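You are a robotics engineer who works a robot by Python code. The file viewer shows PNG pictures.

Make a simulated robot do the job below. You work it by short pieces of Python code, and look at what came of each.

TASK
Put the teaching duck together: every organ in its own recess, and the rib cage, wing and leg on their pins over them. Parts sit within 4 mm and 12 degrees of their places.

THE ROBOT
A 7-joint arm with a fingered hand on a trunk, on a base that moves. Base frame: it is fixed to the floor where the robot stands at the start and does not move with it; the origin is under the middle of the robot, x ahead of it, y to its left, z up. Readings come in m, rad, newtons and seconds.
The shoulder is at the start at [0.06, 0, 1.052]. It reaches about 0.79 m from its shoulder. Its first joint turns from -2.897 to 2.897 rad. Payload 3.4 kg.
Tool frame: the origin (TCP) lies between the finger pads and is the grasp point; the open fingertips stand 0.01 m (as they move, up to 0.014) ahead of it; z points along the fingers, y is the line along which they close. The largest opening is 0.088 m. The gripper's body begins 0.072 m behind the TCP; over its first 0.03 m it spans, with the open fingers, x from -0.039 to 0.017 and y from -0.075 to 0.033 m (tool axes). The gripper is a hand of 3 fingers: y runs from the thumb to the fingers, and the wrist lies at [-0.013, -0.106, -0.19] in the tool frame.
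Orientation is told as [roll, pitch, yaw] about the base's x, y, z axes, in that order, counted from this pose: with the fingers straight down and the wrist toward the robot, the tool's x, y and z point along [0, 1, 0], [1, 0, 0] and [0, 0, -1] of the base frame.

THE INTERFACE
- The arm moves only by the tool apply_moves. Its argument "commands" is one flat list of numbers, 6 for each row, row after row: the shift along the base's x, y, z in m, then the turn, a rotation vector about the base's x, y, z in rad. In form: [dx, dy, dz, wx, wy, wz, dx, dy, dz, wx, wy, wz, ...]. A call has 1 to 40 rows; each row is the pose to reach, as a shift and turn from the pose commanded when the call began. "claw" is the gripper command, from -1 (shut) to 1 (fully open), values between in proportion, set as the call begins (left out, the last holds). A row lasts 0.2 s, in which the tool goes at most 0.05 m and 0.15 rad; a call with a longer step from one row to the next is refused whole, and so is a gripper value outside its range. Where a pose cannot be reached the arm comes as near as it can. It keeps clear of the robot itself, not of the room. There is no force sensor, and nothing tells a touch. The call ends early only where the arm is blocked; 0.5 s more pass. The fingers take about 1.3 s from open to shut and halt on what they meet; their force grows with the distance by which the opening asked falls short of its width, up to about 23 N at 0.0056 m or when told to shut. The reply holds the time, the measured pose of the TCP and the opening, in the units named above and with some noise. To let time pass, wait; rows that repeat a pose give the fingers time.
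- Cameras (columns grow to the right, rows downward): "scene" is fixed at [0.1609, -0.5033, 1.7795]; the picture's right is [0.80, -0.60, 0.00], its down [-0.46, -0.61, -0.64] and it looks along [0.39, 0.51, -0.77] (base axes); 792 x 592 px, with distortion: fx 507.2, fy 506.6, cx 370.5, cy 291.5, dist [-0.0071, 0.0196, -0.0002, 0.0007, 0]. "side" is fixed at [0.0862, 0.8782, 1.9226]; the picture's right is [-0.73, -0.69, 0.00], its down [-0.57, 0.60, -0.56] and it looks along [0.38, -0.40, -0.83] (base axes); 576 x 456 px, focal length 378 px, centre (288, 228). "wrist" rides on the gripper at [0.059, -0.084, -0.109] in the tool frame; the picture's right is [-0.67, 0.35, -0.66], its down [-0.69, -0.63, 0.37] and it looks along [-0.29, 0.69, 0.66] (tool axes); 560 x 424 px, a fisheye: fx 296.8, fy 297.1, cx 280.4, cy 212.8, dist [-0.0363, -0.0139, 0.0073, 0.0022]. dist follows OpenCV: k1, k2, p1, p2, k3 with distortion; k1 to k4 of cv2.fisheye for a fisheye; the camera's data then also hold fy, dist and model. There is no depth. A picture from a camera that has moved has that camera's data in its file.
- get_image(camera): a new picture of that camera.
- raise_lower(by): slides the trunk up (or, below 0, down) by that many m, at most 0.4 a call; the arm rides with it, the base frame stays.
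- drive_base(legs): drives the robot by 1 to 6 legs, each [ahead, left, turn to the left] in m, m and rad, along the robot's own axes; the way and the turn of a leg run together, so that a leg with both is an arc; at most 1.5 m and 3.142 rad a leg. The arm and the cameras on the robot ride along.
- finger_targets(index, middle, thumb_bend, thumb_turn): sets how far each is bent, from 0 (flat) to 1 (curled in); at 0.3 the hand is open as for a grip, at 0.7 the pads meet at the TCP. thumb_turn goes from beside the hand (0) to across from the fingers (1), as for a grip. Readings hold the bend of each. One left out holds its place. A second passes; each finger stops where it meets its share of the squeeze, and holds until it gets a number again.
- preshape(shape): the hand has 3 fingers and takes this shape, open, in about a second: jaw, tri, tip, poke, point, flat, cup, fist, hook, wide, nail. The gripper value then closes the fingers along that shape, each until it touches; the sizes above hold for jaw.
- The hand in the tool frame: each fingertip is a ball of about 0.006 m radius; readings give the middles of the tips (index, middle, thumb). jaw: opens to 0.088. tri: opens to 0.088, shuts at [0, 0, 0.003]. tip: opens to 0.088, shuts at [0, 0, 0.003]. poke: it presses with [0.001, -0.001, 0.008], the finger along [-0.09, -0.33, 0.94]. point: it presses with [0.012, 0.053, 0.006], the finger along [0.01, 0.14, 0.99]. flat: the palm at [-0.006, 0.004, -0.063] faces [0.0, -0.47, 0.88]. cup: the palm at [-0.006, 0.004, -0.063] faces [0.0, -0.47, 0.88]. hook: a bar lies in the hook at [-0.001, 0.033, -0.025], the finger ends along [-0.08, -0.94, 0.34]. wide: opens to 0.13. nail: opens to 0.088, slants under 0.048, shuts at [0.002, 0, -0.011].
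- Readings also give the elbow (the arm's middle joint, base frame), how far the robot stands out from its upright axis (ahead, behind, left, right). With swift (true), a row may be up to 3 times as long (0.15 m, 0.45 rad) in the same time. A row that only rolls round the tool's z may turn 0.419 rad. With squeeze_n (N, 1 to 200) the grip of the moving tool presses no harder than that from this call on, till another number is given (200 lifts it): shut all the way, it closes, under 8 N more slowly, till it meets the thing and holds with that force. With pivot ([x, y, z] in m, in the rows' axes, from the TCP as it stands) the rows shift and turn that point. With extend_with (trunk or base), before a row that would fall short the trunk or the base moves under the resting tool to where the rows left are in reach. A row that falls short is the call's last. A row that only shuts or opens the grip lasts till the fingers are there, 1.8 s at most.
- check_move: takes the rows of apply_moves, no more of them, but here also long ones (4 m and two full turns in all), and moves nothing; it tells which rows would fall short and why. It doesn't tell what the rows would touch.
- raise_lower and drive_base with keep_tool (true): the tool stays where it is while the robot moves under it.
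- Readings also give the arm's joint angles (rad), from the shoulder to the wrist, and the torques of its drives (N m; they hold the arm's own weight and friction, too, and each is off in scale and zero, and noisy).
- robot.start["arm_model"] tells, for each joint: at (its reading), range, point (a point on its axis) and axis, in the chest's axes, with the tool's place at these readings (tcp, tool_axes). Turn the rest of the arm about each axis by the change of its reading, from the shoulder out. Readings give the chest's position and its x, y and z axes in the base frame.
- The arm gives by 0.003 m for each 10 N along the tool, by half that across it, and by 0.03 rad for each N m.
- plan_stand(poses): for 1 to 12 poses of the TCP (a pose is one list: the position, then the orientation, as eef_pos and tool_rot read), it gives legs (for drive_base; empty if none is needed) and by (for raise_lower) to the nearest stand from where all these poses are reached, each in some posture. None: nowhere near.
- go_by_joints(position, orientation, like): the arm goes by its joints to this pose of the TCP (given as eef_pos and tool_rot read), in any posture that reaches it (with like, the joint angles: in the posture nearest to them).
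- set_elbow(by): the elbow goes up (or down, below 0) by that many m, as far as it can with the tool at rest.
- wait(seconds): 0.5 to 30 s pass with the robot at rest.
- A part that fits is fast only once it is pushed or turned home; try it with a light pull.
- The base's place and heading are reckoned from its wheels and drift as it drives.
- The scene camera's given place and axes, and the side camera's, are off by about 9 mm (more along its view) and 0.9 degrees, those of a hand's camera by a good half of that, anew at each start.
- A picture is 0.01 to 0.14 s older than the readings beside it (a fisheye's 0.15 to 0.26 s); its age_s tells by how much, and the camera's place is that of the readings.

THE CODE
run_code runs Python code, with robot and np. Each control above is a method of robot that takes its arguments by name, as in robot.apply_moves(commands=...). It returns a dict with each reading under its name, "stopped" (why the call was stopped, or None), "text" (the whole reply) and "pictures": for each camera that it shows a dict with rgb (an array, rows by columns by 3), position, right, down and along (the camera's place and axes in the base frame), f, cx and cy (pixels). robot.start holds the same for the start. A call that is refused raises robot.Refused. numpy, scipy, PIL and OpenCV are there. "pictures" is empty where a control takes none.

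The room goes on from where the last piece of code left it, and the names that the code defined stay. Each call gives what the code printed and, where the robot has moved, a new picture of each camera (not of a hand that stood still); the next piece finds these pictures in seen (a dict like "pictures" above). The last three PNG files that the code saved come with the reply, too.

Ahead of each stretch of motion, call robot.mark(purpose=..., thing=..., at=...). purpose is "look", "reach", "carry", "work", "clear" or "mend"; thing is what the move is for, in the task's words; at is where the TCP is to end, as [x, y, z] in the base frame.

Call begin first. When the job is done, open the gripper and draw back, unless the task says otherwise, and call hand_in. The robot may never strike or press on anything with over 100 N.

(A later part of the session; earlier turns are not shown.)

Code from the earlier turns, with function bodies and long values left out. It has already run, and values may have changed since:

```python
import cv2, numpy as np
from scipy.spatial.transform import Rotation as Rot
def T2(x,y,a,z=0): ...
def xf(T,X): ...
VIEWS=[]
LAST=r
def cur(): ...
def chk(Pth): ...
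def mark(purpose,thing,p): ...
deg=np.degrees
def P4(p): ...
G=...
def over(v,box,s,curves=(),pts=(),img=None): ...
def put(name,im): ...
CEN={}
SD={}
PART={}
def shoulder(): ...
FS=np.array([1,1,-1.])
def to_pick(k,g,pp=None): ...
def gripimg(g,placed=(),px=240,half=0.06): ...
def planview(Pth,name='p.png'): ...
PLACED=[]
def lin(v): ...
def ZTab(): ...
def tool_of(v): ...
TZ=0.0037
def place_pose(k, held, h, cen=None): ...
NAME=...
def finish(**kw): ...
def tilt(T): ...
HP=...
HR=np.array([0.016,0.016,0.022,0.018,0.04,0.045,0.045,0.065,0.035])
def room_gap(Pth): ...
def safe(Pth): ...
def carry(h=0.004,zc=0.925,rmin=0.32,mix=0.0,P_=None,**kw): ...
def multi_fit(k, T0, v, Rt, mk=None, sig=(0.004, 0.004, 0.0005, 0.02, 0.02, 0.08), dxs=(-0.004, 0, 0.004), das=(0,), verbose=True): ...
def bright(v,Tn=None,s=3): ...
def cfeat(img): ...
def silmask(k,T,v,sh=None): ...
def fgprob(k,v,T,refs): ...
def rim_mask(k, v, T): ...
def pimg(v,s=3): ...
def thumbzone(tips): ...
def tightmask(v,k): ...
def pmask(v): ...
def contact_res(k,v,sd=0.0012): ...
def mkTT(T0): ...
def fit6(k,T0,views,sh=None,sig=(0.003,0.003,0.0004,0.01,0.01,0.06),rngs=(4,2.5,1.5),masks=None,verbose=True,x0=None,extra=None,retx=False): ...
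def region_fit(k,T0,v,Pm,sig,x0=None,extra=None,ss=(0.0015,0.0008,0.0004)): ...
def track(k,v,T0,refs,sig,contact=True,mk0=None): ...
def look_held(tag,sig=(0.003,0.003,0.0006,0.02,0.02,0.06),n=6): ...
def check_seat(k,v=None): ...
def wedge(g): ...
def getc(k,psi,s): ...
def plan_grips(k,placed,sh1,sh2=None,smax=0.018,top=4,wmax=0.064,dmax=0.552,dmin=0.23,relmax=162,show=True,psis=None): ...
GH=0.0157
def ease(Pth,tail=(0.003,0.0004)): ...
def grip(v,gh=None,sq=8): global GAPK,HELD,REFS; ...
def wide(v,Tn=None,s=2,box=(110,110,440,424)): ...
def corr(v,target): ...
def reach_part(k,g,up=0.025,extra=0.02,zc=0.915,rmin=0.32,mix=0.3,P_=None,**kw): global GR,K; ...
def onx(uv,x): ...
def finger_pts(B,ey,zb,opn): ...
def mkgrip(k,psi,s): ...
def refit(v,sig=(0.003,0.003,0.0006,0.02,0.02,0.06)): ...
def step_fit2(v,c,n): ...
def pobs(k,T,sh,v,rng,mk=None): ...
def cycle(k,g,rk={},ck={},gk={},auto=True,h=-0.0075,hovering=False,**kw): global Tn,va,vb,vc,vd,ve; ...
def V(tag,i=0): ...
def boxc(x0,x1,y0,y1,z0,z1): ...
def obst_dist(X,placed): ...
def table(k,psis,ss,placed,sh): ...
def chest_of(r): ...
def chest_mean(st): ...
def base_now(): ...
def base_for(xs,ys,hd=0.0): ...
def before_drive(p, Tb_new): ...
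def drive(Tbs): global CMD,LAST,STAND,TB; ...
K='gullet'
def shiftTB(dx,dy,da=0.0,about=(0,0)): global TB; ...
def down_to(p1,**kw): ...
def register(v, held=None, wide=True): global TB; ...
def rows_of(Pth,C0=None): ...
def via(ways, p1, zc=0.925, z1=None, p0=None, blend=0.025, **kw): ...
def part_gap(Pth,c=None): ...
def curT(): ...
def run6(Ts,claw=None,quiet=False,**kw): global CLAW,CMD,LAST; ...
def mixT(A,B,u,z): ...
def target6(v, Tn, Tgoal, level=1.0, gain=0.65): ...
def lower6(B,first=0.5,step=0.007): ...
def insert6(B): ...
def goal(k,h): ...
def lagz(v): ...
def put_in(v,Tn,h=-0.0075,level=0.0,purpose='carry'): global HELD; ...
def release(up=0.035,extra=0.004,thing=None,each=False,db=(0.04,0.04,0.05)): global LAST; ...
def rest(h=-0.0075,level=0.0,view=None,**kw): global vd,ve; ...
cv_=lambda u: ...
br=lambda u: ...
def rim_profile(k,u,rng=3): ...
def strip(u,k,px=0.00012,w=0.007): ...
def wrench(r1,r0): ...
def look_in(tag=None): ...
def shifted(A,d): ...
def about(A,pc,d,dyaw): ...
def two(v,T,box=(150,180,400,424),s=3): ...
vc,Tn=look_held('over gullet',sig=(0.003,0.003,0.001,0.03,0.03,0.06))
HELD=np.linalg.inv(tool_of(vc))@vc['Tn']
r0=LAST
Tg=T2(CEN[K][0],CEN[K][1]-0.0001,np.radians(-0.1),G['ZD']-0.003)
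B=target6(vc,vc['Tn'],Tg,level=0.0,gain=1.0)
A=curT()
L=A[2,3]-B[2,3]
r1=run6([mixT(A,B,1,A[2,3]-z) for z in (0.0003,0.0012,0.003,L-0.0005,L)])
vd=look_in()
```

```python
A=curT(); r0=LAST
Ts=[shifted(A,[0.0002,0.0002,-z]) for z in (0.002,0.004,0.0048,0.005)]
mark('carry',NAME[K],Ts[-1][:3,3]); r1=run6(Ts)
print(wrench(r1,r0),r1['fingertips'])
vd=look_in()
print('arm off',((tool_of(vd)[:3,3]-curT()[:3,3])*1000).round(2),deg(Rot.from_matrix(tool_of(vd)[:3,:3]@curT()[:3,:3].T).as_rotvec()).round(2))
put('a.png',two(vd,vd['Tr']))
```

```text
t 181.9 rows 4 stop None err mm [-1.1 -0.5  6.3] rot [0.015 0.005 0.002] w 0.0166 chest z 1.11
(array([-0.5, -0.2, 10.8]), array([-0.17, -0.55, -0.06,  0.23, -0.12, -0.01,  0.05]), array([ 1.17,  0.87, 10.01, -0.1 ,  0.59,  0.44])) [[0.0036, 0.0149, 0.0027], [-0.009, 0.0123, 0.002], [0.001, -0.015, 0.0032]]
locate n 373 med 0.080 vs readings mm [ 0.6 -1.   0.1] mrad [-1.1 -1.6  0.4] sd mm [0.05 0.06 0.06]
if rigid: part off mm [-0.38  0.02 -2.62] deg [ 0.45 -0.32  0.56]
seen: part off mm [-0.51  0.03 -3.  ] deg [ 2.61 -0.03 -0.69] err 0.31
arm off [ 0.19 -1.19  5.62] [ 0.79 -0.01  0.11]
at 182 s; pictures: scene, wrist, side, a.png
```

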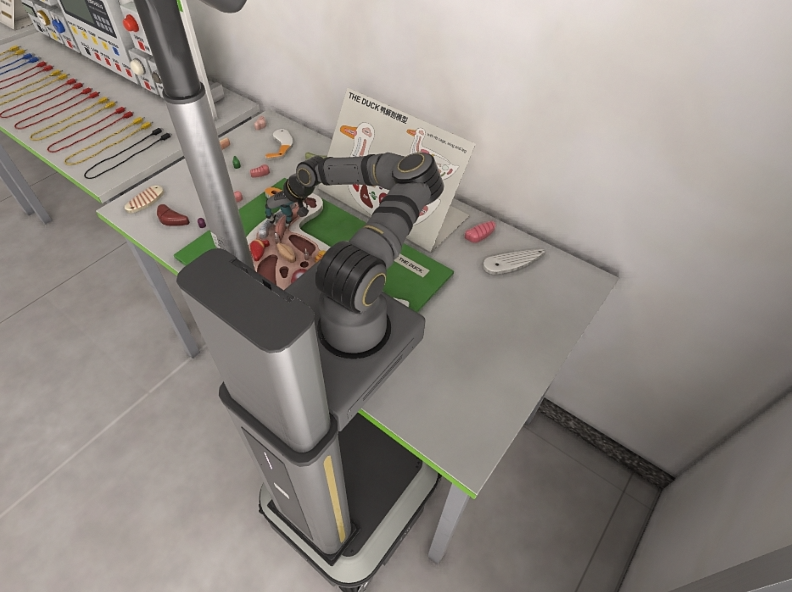

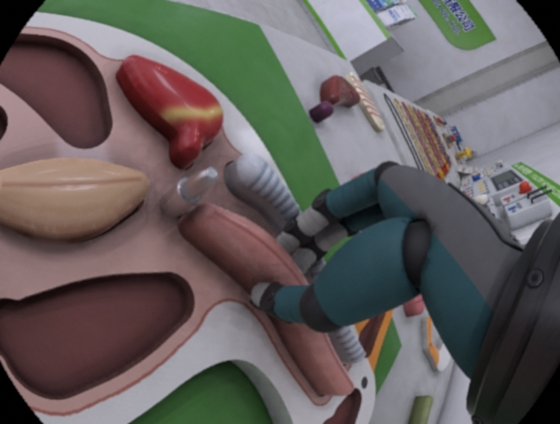

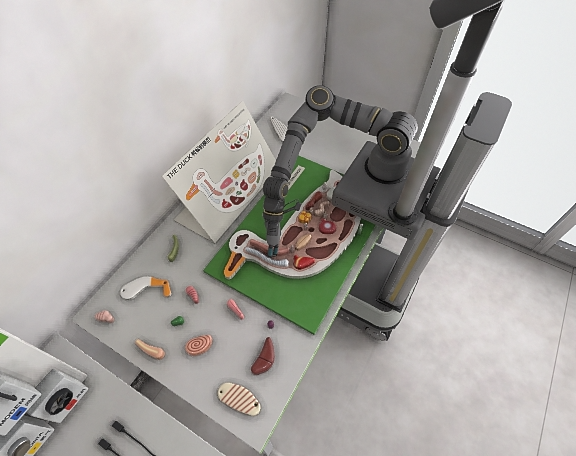

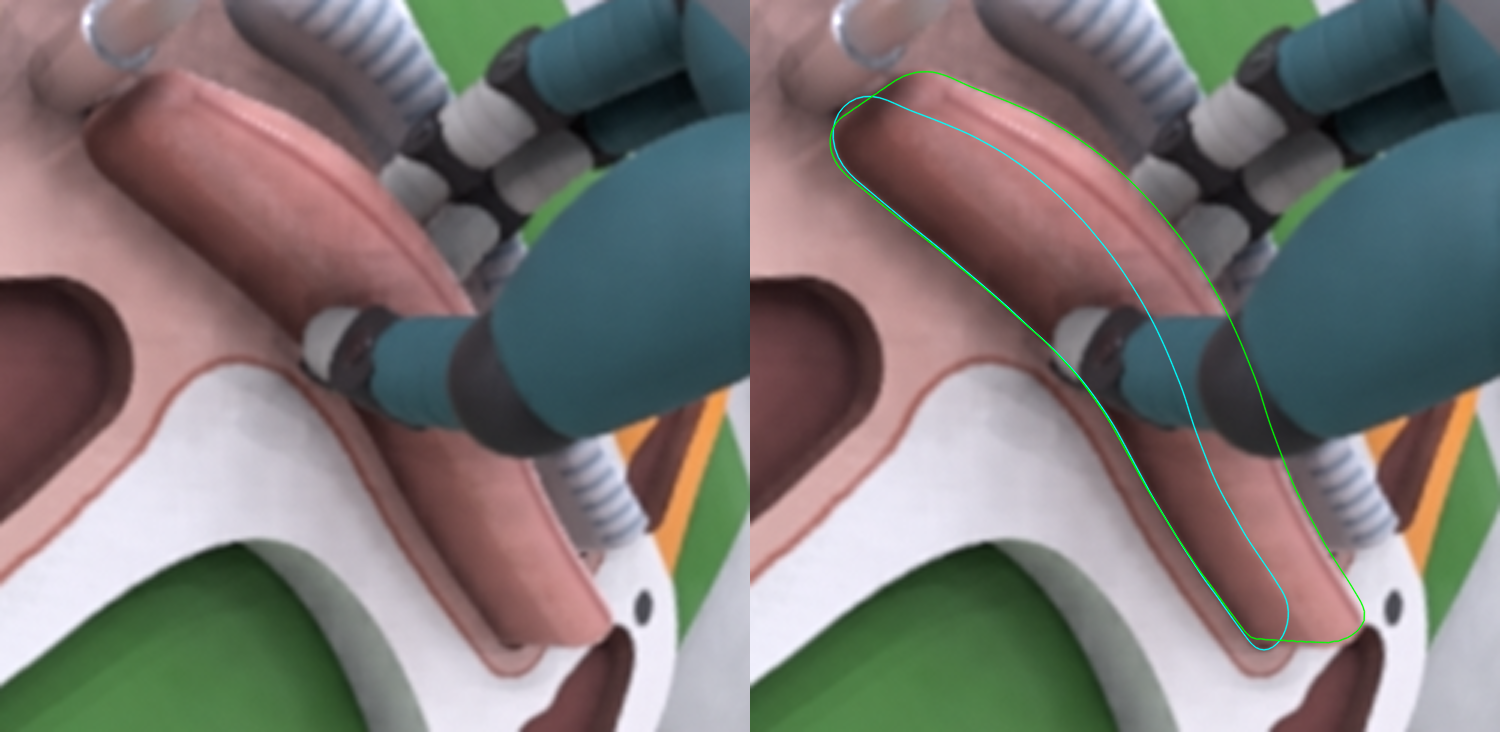

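```python
A=curT()
mark('clear',NAME[K],shifted(A,[0,0,0.04])[:3,3])
r1=run6([shifted(A,[0,-0.0002,0.003]),shifted(A,[0,-0.0002,0.0042])]); print(r1['bend'])
ve,im=finish(each=True,db=(0.03,0.015,0.06))
v2,im2=check_seat('trachea',ve)
put('a.png',np.hstack([im,im2]))
```

```text
t 182.6 rows 2 stop None err mm [-1.2 -0.8  2.3] rot [ 0.007  0.    -0.001] w 0.0162 chest z 1.1097
[0.63, 0.64, 0.63, 1.0]
opened [ 0.0025  0.0011 -0.008 ]
t 185.3 rows 5 stop None err mm [-1.2 -1.6 -1.2] rot [0.005 0.002 0.001] w 0.0245 chest z 1.1113
SEAT gullet part off mm [ 0.08 -0.06 -8.6 ] deg [ 1.48  0.74 -0.86] err 0.25
SEAT trachea part off mm [-0.15  0.29 -6.54] deg [0.25 0.08 1.05] err 0.49
at 185 s; pictures: scene, wrist, side, a.png
```

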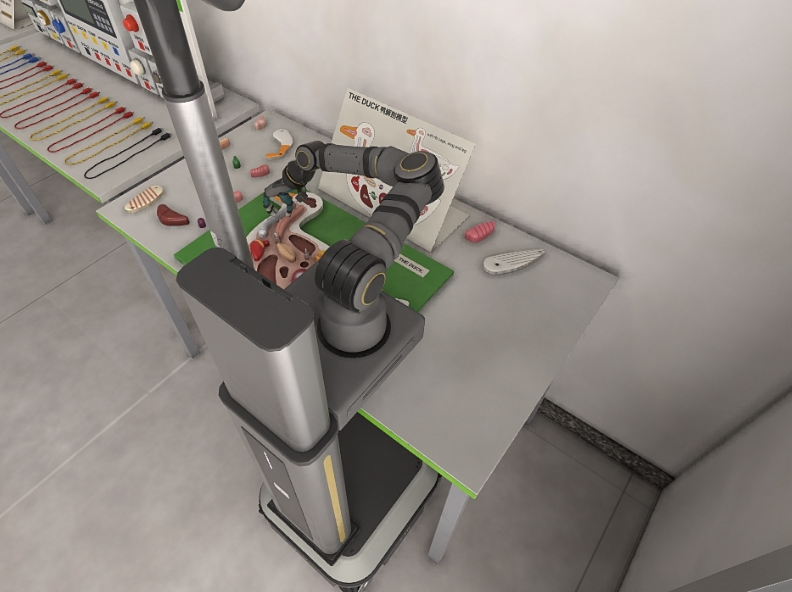

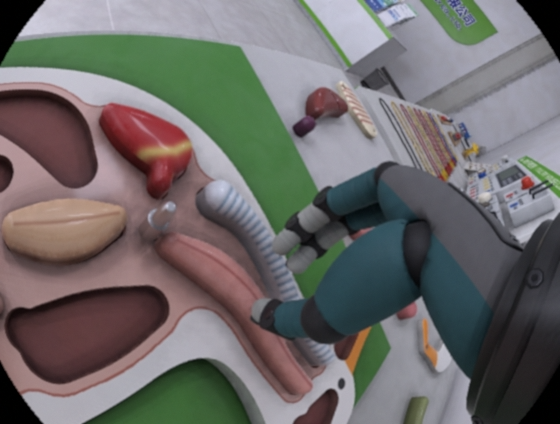

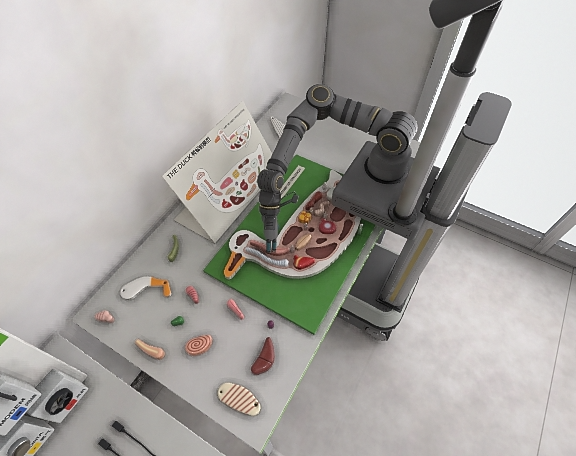

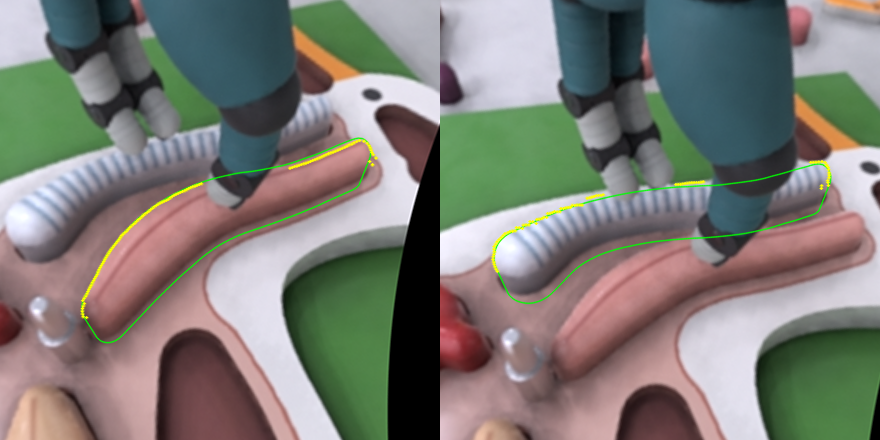

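```python
v=ve; Tt=tool_of(v)
im=over(v,(240,150,420,350),6,pts=[(xf(Tt,v['tips']),(255,0,0))],img=np.clip(v['img']*1.3,0,255).astype(np.uint8)); put('a.png',im); print(v['tips'])
```

```text
[[ 0.0047  0.0174  0.0024]
 [-0.0091  0.015   0.0034]
 [-0.003  -0.022   0.0027]]
at 185 s; pictures: a.png
```

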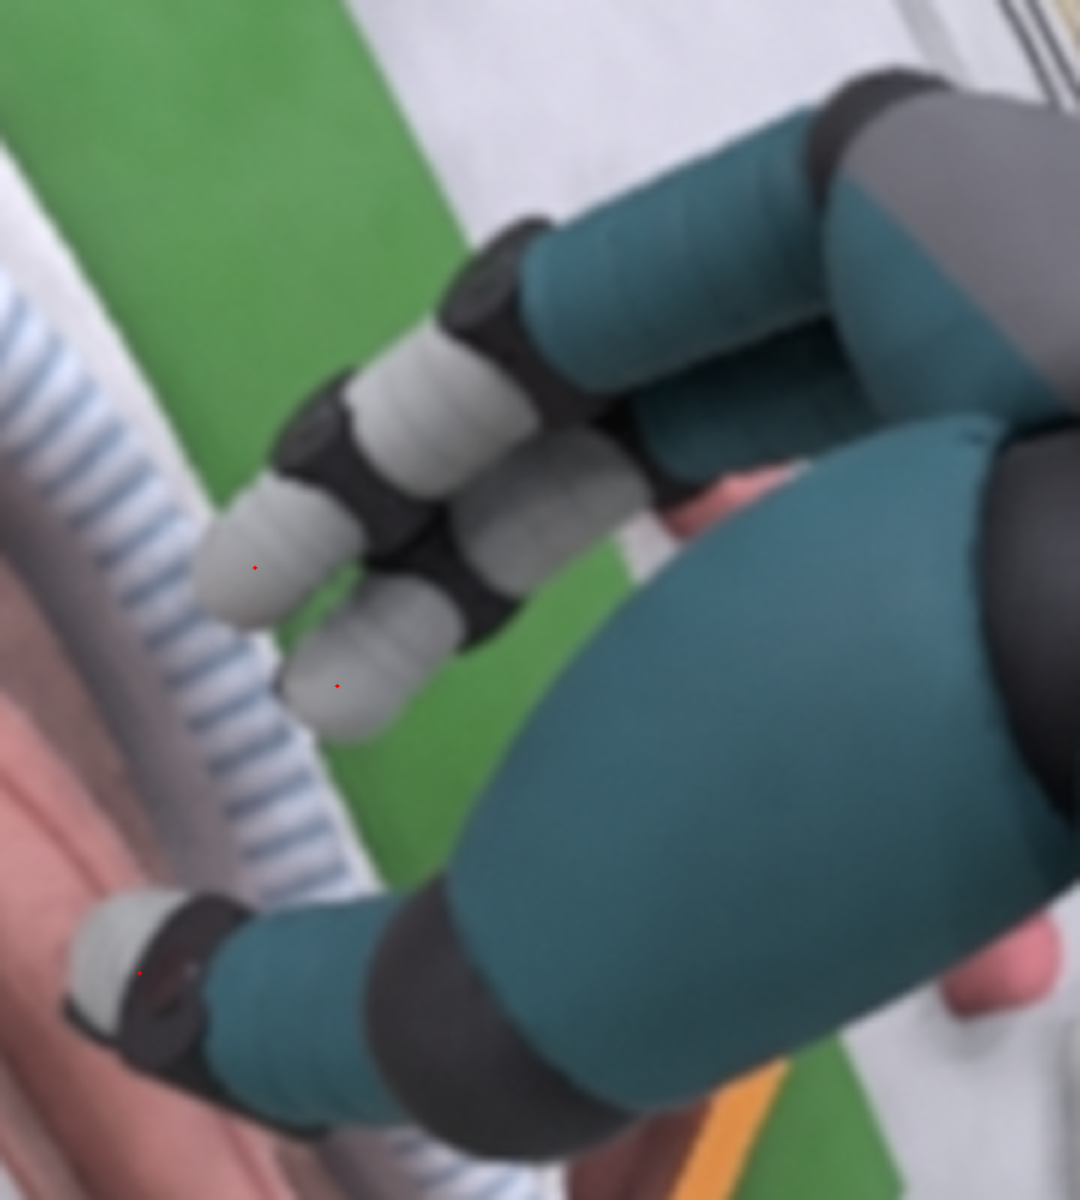

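```python
Ti=np.linalg.inv(Tt); C=xf(Ti,v['cam'].C[None])[0]
for nm,uv,xs in (('itip',(255,567),(0.0047,)),('iDIP',(355,465),(0.005,0.007,0.009)),('iPIP',(525,320),(0.005,0.008,0.011)),('iMCP',(900,190),(0.008,0.011)),('mtip',(337,686),(-0.0091,)),('mDIP',(450,580),(-0.009,-0.011)),('mPIP',(630,430),(-0.009,-0.012)),('tIP',(225,1015),(-0.003,0.0,-0.006)),('tMP',(490,1020),(-0.003,0.0,-0.006))):
    d=Ti[:3,:3]@v['cam'].ray(np.array([[uv[0]/6+240-0.42,uv[1]/6+150-0.42]]))[0]
    print(nm,[((C+d*(x-C[0])/d[0])*1000).round(1) for x in xs])
print(PART['trachea']['sh'])
```

```text
itip [array([ 4.7, 17.4,  2.4])]
iDIP [array([ 5. , 26.6, -6.7]), array([  7. ,  22.8, -10.3]), array([  9. ,  19. , -13.9])]
iPIP [array([  5. ,  37.8, -23.4]), array([  8. ,  31.5, -28. ]), array([ 11. ,  25.2, -32.5])]
iMCP [array([  8. ,  22.7, -66.4]), array([ 11. ,  16.8, -68.8])]
mtip [array([-9.1, 14.9,  3.4])]
mDIP [array([-9. , 24.6, -7.3]), array([-11. ,  27.6,  -4.4])]
mPIP [array([ -9. ,  36.5, -25.3]), array([-12. ,  41.5, -21.7])]
tIP [array([ -3. , -27.7, -11.1]), array([  0. , -30.3, -15.7]), array([ -6. , -25.2,  -6.6])]
tMP [array([ -3. , -31.7, -38.1]), array([  0. , -34.1, -41.5]), array([ -6. , -29.4, -34.8])]
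[0.0012 0.0176 0.0082 0.0087]
at 185 s; pictures: none, as the robot has not moved
```

```python
def finger_pts(B,ey,zb,opn):
    w=abs((B[0]+B[1])/2@ey-B[2]@ey)-0.012; sl=np.radians([np.interp(w,[0,0.025,0.06],[39,34,20])]*2+[np.interp(w,[0,0.025,0.06],[42,35,21])])
    h=np.arange(0,0.0451,0.005); out=h[None]*np.tan(sl)[:,None]; out[2]=np.minimum(out[2],out[2,4]+(h-0.02)*0.3+np.where(h<0.02,1,0))
    out[:2]+=np.minimum(h,0.01)*np.array([[0.2],[0.4]])
    P=B[:,None,:]+(FS[:,None]*(opn+out))[...,None]*ey
    return np.concatenate([P,np.broadcast_to(zb+h,(3,len(h)))[...,None]],-1),np.array([0.006,0.006,0.0067])[:,None]+np.minimum(h[None]*0.25,0.0025)
for i in (52,53,57,59,54,62,63):
    v=VIEWS[i]; P=xf(tool_of(v),v['tips']); X,rr=finger_pts(P[:,:2],tool_of(v)[:2,1],P[1,2]-G['ZD'],0); print(i,((obst_dist(X,['trachea'])-rr).min(1)*1000).round(1))
print(PLACED,shoulder(),cur())
sel=plan_grips('lung',PLACED,shoulder(),top=5)
table('lung',[177],[7],PLACED,shoulder())
put('a.png',np.hstack([gripimg(g,PLACED,300) for g in sel+[mkgrip('lung',177,7)]]))
```

```text
52 [ 5.3  1.9 34.6]
53 [ 5.3  2.  34.5]
57 [ 4.7  1.4 32.3]
59 [ 5.1  2.3 33.4]
54 [ 6.8  4.  33.9]
62 [ 4.5  1.3 35.5]
63 [ 4.6  1.9 35.3]
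['heart', 'provent', 'kidney', 'trachea', 'gizzard', 'egg', 'ovary', 'oviduct', 'gullet'] [ 0.0737 -0.2891  1.1116] [0.2733 0.1413 0.8812 2.0165]
  lung cost 4.3 psi 5 s -13 w 37.6 fx 0.01 tq 5.7 stab -5 dev [-8. -9.  9.] clear [56.4 41.8  3.5] reach [0.549 0.322] rel [-110.  -70.]
  lung cost 9.9 psi -180 s 17 w 37.2 fx -0.00 tq 1.1 stab 34 dev [-3. -4.  3.] clear [ 5.6 -1.5 44. ] reach [0.532 0.449] rel [ 88. 131.]
  lung cost 13.2 psi 15 s 1 w 38.5 fx 0.10 tq 12.1 stab -8 dev [-10. -16.  18.] clear [54.  56.3  0.7] reach [0.543 0.32 ] rel [-99. -59.]
  lung cost 18.2 psi 175 s 3 w 37.0 fx -0.06 tq -2.2 stab -7 dev [ 2. -4. -2.] clear [-1. -4. 56.] reach [0.536 0.453] rel [ 84. 126.]
  lung cost 27.8 psi 165 s -11 w 35.8 fx -0.27 tq -9.3 stab -22 dev [  4.  -2. -16.] clear [-2.5 -0.1 54.7] reach [0.532 0.45 ] rel [ 74. 116.]
lung 177 7 w 37.2 fx -0.04 tq -0.6 clear [ 2.1 -2.6 52. ] dy 0.4 reach 0.536
at 185 s; pictures: a.png
```

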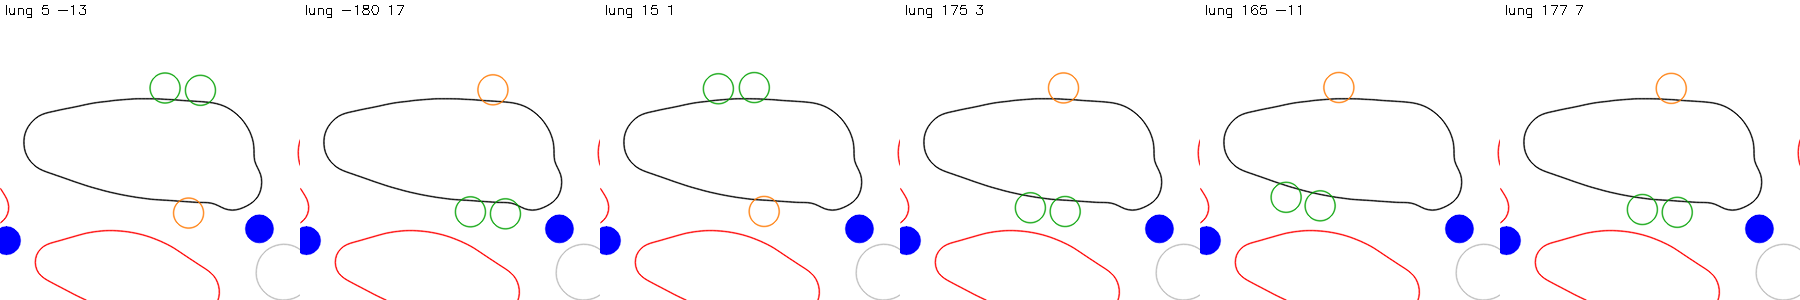

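```python
def cltab(k,psis,ss,placed,depths=(0.0075,0.005,0.003)):
    for psi in psis:
        for s in ss:
            g=mkgrip(k,psi,s); o=[]
            for d in depths:
                X,rr=finger_pts(g['B']+CEN[k],g['ey'],GH-d,0.0); o.append(((obst_dist(X,placed)-rr).min(1)*1000).round(1))
            print(k,psi,s,'w %.1f fx %.2f tq %.1f'%(g['w']*1e3,wedge(g)[0],wedge(g)[1]*1e3),'dy %.1f'%((g['y'][0]-g['y'][1])*1e3),*o)
cltab('lung',[177,180],[7,10,13,15],PLACED)
g=mkgrip('lung',178,11); pk=to_pick('lung',g); pk[2]=ZTab()+GH+TZ+0.025; print(pk,deg(pk[3]))
P=via([(0.36,0.0,100),(0.45,-0.2,84),(0.54,-0.28,77)],pk); print(len(P),chk(ease(P)),room_gap(P)); planview(P,'a.png')
```

```text
lung 177 7 w 37.2 fx -0.04 tq -0.6 dy 0.4 [ 1.7 -3.1 52. ] [ 3.  -1.3 52. ] [ 4.3  0.3 52.1]
lung 177 10 w 37.3 fx -0.00 tq -0.5 dy 0.2 [ 2.8 -2.8 48.9] [ 4.1 -1.  48.9] [ 5.3  0.6 49. ]
lung 177 13 w 37.3 fx -0.01 tq -1.5 dy 0.2 [ 4.1 -2.2 45.8] [ 5.3 -0.5 45.8] [ 6.4  1.1 45.9]
lung 177 15 w 37.3 fx 0.01 tq -2.0 dy 0.2 [ 5.  -1.7 43.7] [ 6.2 -0.  43.8] [ 7.3  1.5 43.9]
lung 180 7 w 37.2 fx -0.04 tq 1.7 dy 1.1 [ 2.3 -2.9 53.3] [ 3.6 -1.1 53.4] [ 4.8  0.5 53.4]
lung 180 10 w 37.3 fx -0.01 tq 1.7 dy 1.0 [ 3.5 -2.4 50.3] [ 4.8 -0.7 50.3] [ 5.9  0.9 50.4]
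lung 180 13 w 37.3 fx 0.02 tq 1.2 dy 0.9 [ 4.9 -1.7 47.1] [ 6.  -0.1 47.2] [ 7.1  1.4 47.2]
lung 180 15 w 37.2 fx 0.01 tq 0.4 dy 0.9 [ 5.8 -1.2 45.1] [ 6.9  0.4 45.1] [ 8.   1.9 45.2]
[ 0.6024 -0.2826  0.8452  1.3197] 75.61165844619474
18 every row is in reach
fingertips at the last pose, as now bent (base frame): [[0.989, 0.127, 0.842], [1.003, 0.125, 0.842], [0.996, 0.088, 0.843]] (np.float64(0.003428392729485308), np.float64(0.04634752084912658))
at 185 s; pictures: scene, wrist, side, a.png
```

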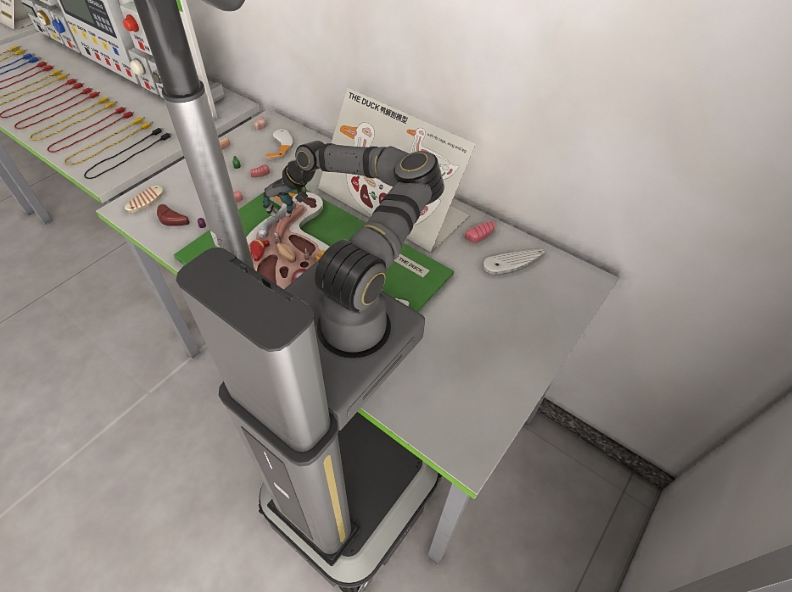

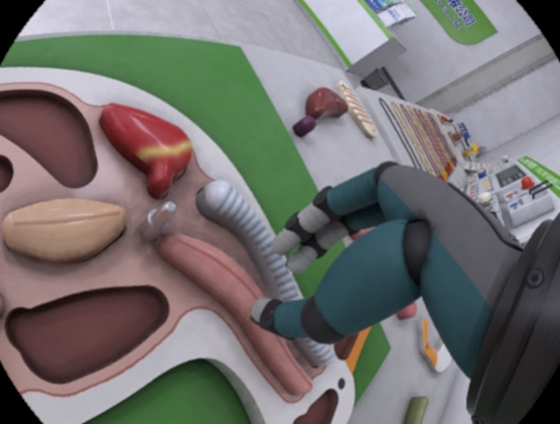

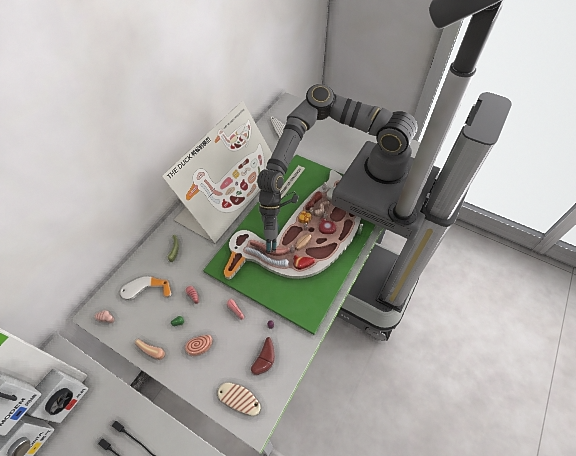

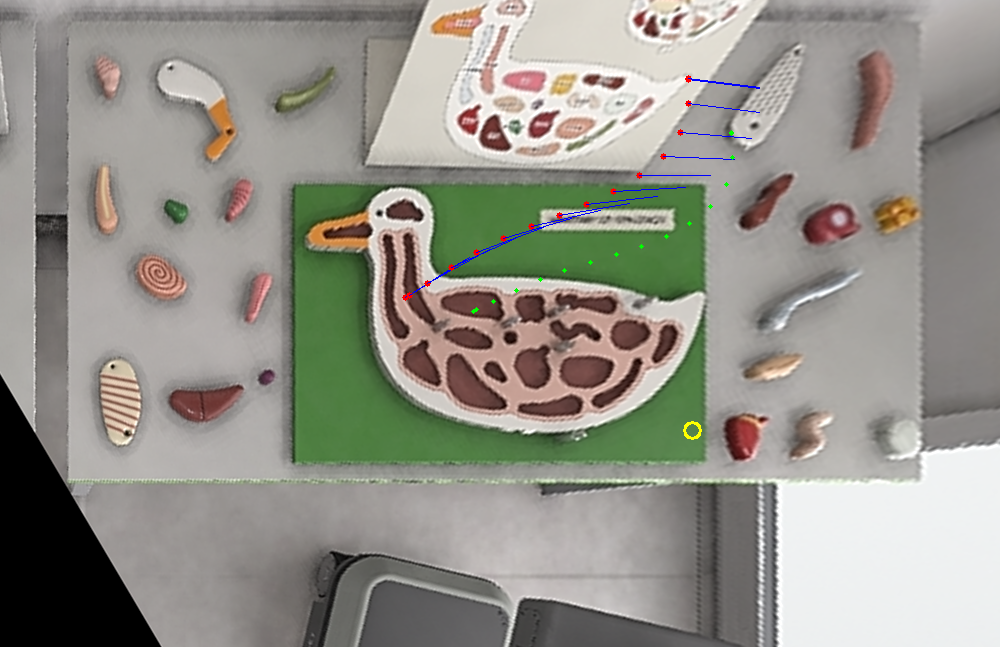

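```python
g=mkgrip('lung',179,12); pk=to_pick('lung',g); pk[2]=ZTab()+GH+TZ+0.025
P=via([(0.35,-0.02,100),(0.435,-0.235,85),(0.53,-0.312,78)],pk,z1=0.895); print(len(P),[round(room_gap([p])[0],3) for p in P])
print(HP,HR)
```

```text
18 [np.float64(0.196), np.float64(0.204), np.float64(0.194), np.float64(0.178), np.float64(0.161), np.float64(0.145), np.float64(0.132), np.float64(0.119), np.float64(0.105), np.float64(0.088), np.float64(0.065), np.float64(0.042), np.float64(0.032), np.float64(0.027), np.float64(0.03), np.float64(0.038), np.float64(0.045), np.float64(0.05)]
[[ 0.     0.03   0.   ]
 [ 0.    -0.03   0.   ]
 [ 0.     0.04  -0.035]
 [ 0.    -0.035 -0.035]
 [-0.01   0.    -0.075]
 [-0.012 -0.04  -0.1  ]
 [-0.013 -0.07  -0.14 ]
 [-0.013 -0.106 -0.19 ]
 [ 0.065 -0.09  -0.115]] [0.016 0.016 0.022 0.018 0.04  0.045 0.045 0.065 0.035]
at 185 s; pictures: none, as the robot has not moved
```

```python
va=reach_part('lung',g,P_=P)
```

```text
gap to card 0.027, wall 0.045
t 190.2 rows 20 stop None err mm [-0.5 -0.5 -0.8] rot [0.002 0.002 0.006] w 0.0543 q [0.752, 1.607, 1.367, 1.04, -0.871, 1.11, -1.269] chest z 1.109
locate n 15 med 0.117 vs readings mm [ 0.5 -0.  -0.1] mrad [-0.1 -0.3 -0.9] sd mm [0.75 0.85 0.64]
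seen lung shift mm [-0.  -1.6] deg -1.1 err 0.17 n 156 [ 1.4 17.8  8.1  8.1]
at 190 s; pictures: scene, wrist, side
```

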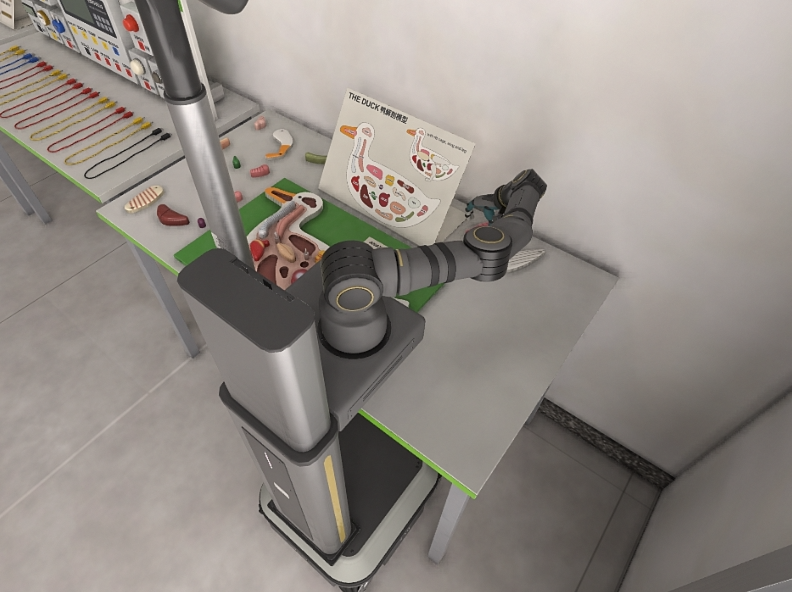

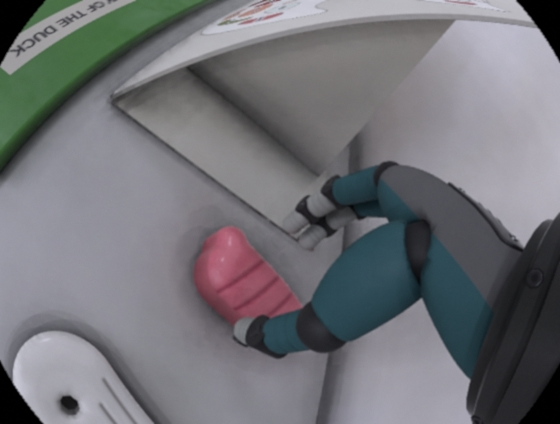

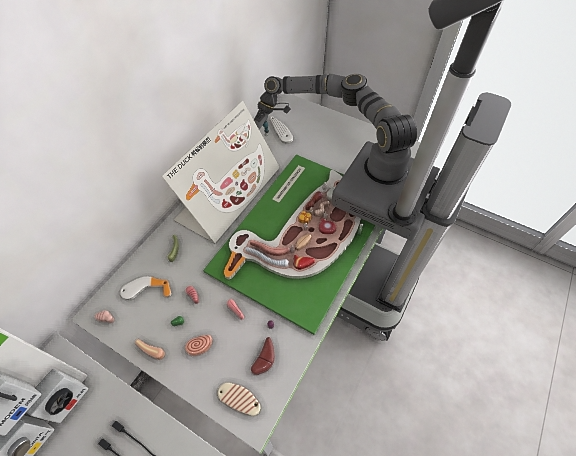

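```python
vb=grip(va,gh=0.0165,sq=12)
pl=place_pose(K,HELD,0.004); print(pl,deg(pl[3]))
P=via([(0.53,-0.318,84),(0.42,-0.235,108),(0.33,-0.07,150)],pl,zc=0.895,z1=0.92); print(len(P),room_gap(P),part_gap(P),chk(ease(P))[:30]); print(np.c_[P[:,:3],deg(P[:,3])].round(3))
put('a.png',wide(vb))
```

```text
t 193.0 rows 1 stop None err mm [-0.2 -0.4 -1.1] rot [ 0.002 -0.    -0.002] w 0.0325 q [0.754, 1.672, 1.374, 1.035, -0.929, 1.068, -1.257] chest z 1.1107
[[0.0046, 0.0224, 0.003], [-0.0093, 0.022, 0.0026], [0.0014, -0.0226, 0.002]]
locate n 3 med 0.606 vs readings mm [ 0.2 -0.  -0.1] mrad [ 0.1 -0.2  0.1] sd mm [0.73 0.87 0.77]
fit6 lung d mm [-0.57 -0.95 -0.33] deg [-0.03 -0.01  0.16] err 0.36 n 185 sd [0.08 0.1  0.16 0.22 0.2  0.17]
tips gap, height [-0.2 -0.  -4.4] [15.6 16.  16.6] share 0.77
[0.2552 0.0362 0.8554 3.1157] 178.5173215976471
20 (np.float64(0.02903232495289082), np.float64(0.048617147404747596)) (0.032, 0.039) every row is in reach
fingerti
[[  0.601  -0.282   0.835  75.329]
 [  0.601  -0.282   0.858  75.329]
 [  0.595  -0.286   0.889  75.953]
 [  0.561  -0.307   0.895  79.928]
 [  0.518  -0.316   0.897  86.074]
 [  0.478  -0.297   0.898  93.557]
 [  0.446  -0.267   0.9   100.996]
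 [  0.418  -0.233   0.902 108.574]
 [  0.396  -0.199   0.905 116.202]
 [  0.379  -0.168   0.907 123.829]
 [  0.364  -0.138   0.91  131.456]
 [  0.35   -0.11    0.912 139.083]
 [  0.336  -0.082   0.915 146.71 ]
 [  0.32   -0.054   0.917 154.337]
 [  0.301  -0.026   0.918 161.964]
 [  0.281   0.003   0.919 169.591]
 [  0.261   0.029   0.917 176.513]
 [  0.255   0.036   0.889 178.517]
 [  0.255   0.036   0.868 178.517]
 [  0.255   0.036   0.855 178.517]]
at 193 s; pictures: scene, wrist, side, a.png
```

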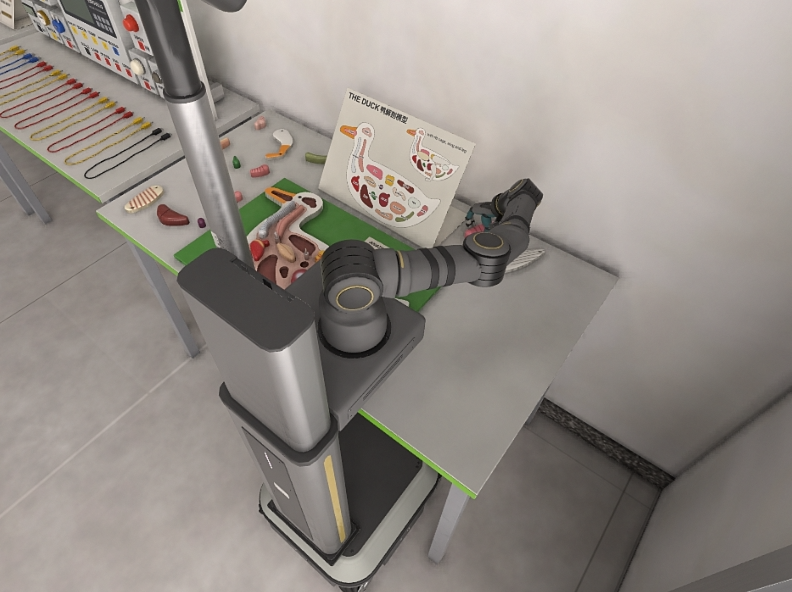

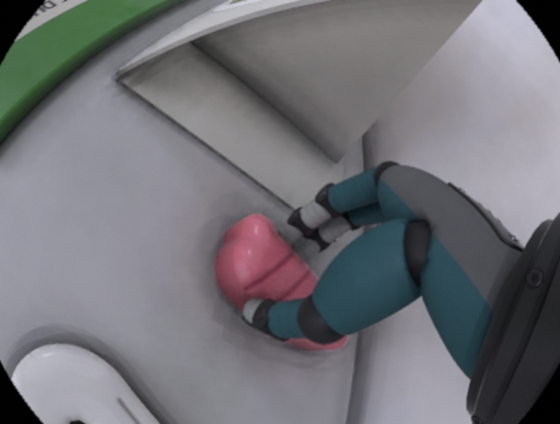

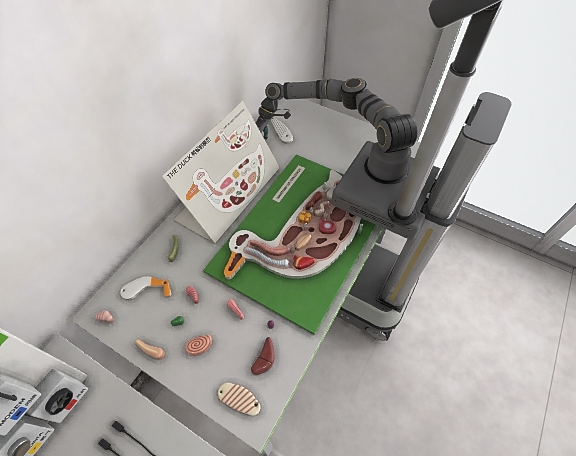

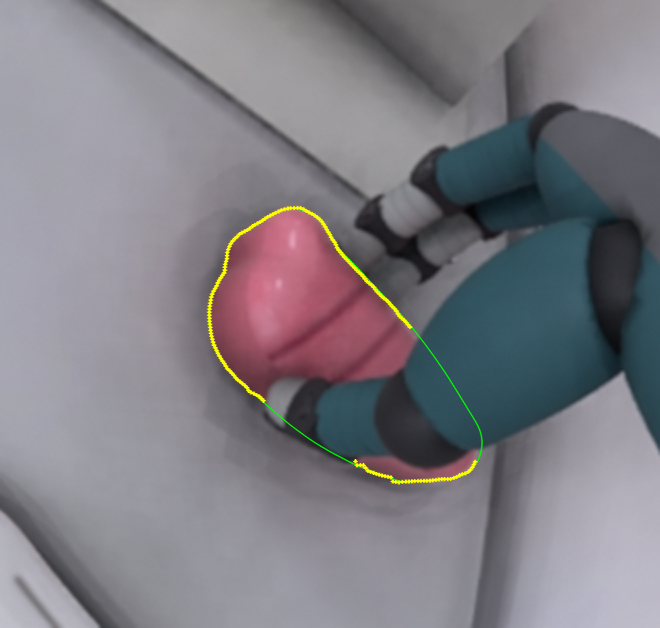

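```python
pl=place_pose(K,HELD,0.006); P=via([(0.53,-0.318,84),(0.42,-0.235,108),(0.33,-0.07,150)],pl,zc=0.895,z1=0.922)
vc,Tn=carry(h=0.006,P_=P)
put('a.png',wide(vc))
```

```text
gap to card 0.029, wall 0.049
t 198.4 rows 22 stop None err mm [-1.7  0.1 -0.5] rot [0.006 0.005 0.   ] w 0.0314 q [0.03, 1.625, 1.419, 1.618, -0.977, 1.417, -1.627] chest z 1.1144
[[0.0049, 0.0212, 0.0029], [-0.0091, 0.0207, 0.0038], [0.0, -0.0235, 0.0014]]
fit6 lung d mm [-1.22  0.91 -2.1 ] deg [-2.54 -0.33  0.53] err 0.25 n 187 sd [0.14 0.08 0.2  0.31 0.61 0.23]
locate n 336 med 0.062 vs readings mm [ 1.  -0.4  0.2] mrad [-0.6  0.8  2.6] sd mm [0.14 0.2  0.29]
in hand moved mm [-0.2  1.1  2.1] deg [ 0.4  2.5 -0.5] err 0.25 share 0.89 tips [-2.5 -2.5 -2.4] [17.2 16.9 18.5]
part off mm [-0.98  0.57  3.55] deg [-2.2  -0.25  0.71] worst 1.6
 region: part off mm [-0.24 -0.05  5.03] deg [-1.64  0.64  0.62]
at 198 s; pictures: scene, wrist, side, a.png
```

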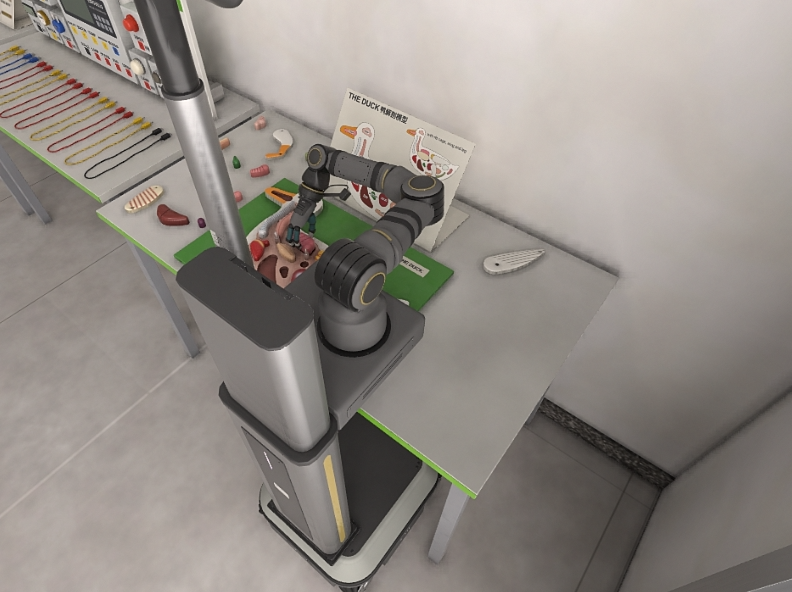

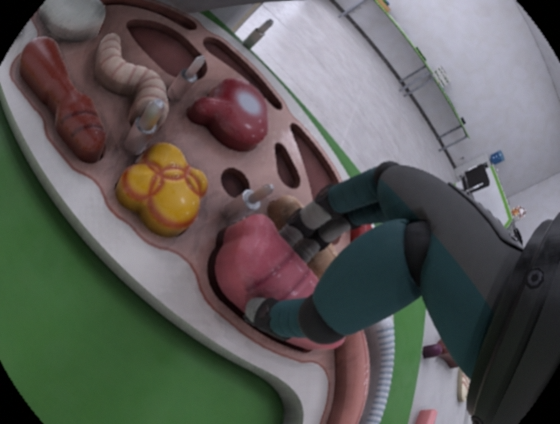

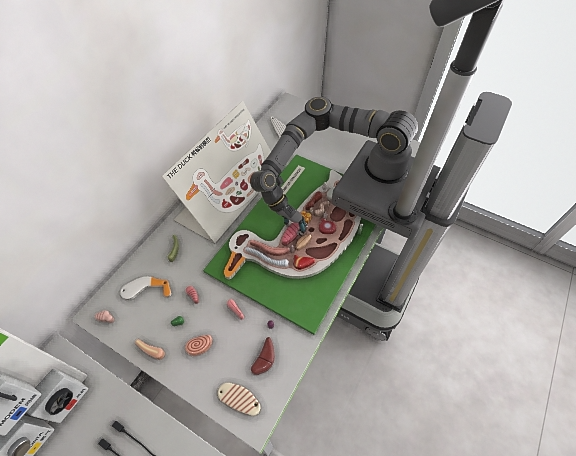

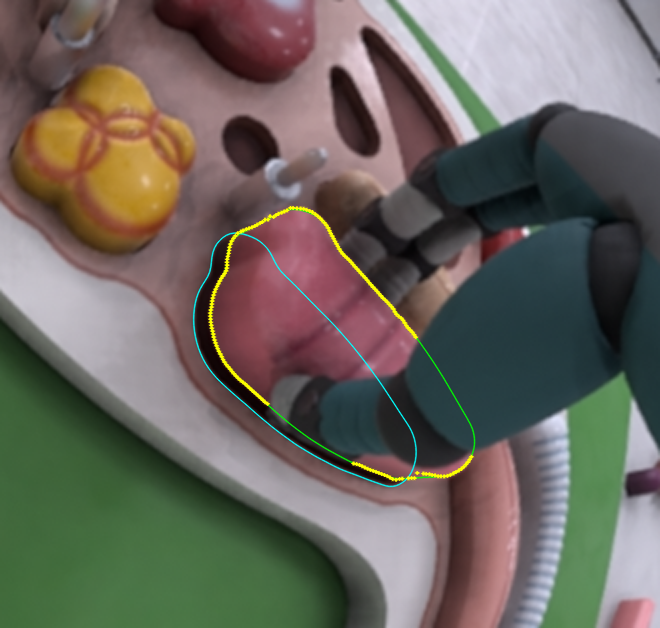

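```python
def avgT(A,B,u=0.5): return mixT(A,B,u,A[2,3]+u*(B[2,3]-A[2,3]))
Tn=avgT(vc['Tn'],vc['Treg'],0.55); r0=LAST
vd=put_in(vc,Tn,-0.0045,level=0.8); print(wrench(LAST,r0),LAST['fingertips'])
put('a.png',wide(vd,vd['Tr']))
```

```text
t 200.0 rows 5 stop None err mm [-1.6 -0.4 -1.1] rot [-0.009  0.002  0.001] w 0.0314 chest z 1.1144
locate n 309 med 0.079 vs readings mm [ 1.1 -0.5  0.7] mrad [1.7 1.5 1.4] sd mm [0.15 0.23 0.29]
if rigid: part off mm [ 1.04 -0.79 -4.1 ] deg [-1.02  0.14 -0.01]
seen: part off mm [ 1.25 -1.35 -4.44] deg [-1.13 -0.   -0.94] err 0.19
share on the rigid outline 0.99
(array([ 0.4, -0.4,  0.9]), array([-0.07,  0.04,  0.2 ,  0.08, -0.03, -0.02,  0.05]), array([ 0.87, -0.4 ,  0.61,  0.02,  0.15,  0.05])) [[0.0049, 0.0212, 0.0029], [-0.0091, 0.0207, 0.0038], [0.0013, -0.0226, 0.0017]]
at 200 s; pictures: scene, wrist, side, a.png
```

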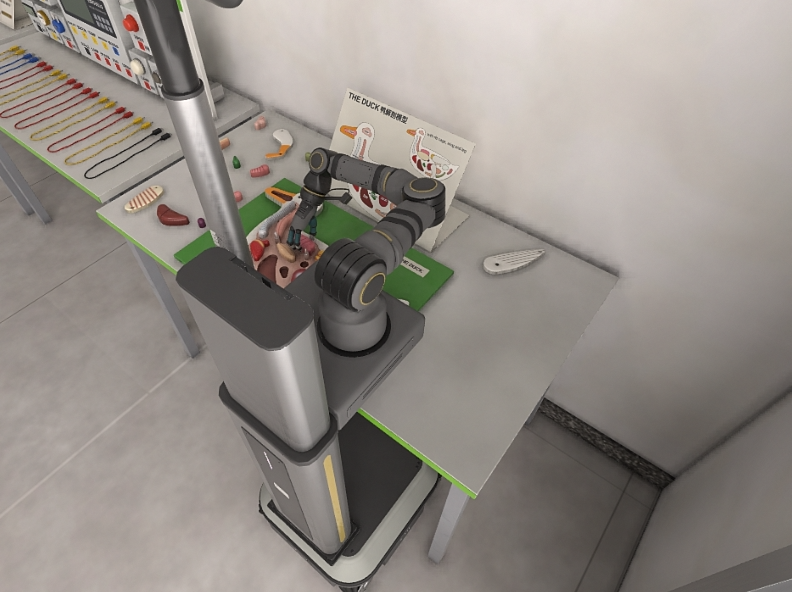

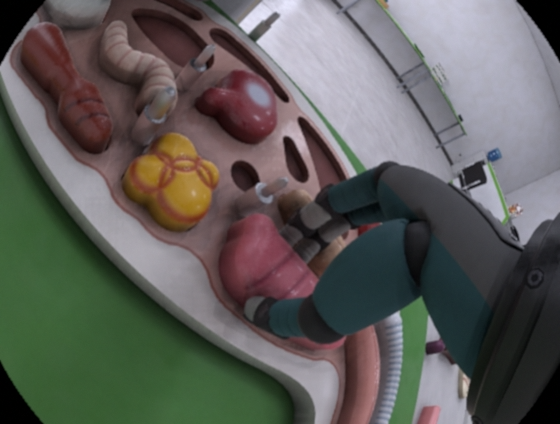

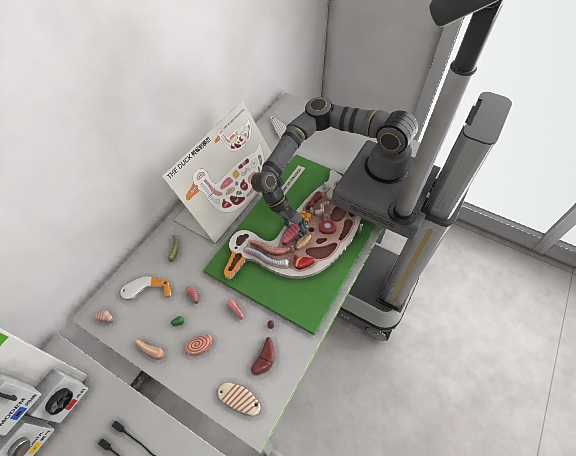

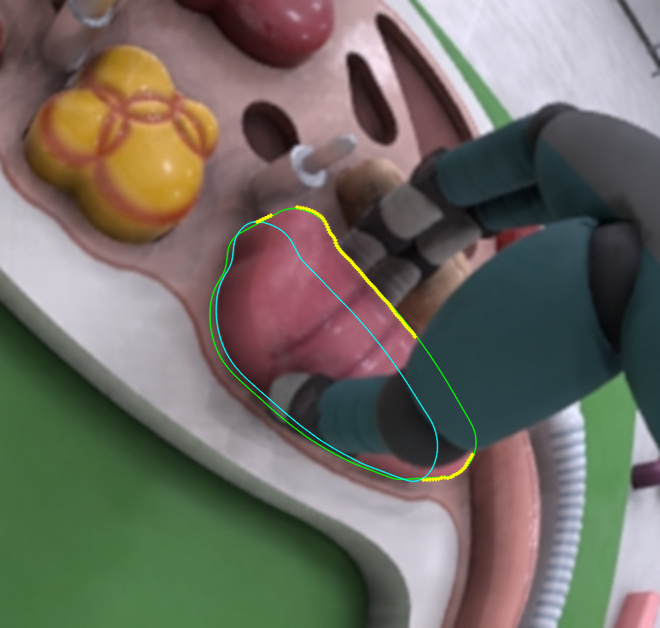

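```python
ve,im=finish(each=True,db=(0.025,0.018,0.06))
put('a.png',im)
```

```text
opened [ 0.0034  0.0029 -0.0064]
t 202.4 rows 5 stop None err mm [1.  0.  0.3] rot [-0.     0.006 -0.001] w 0.0404 chest z 1.1144
SEAT lung part off mm [ 0.07 -0.15 -9.06] deg [-0.26  0.35 -0.03] err 0.14
at 202 s; pictures: scene, wrist, side, a.png
```

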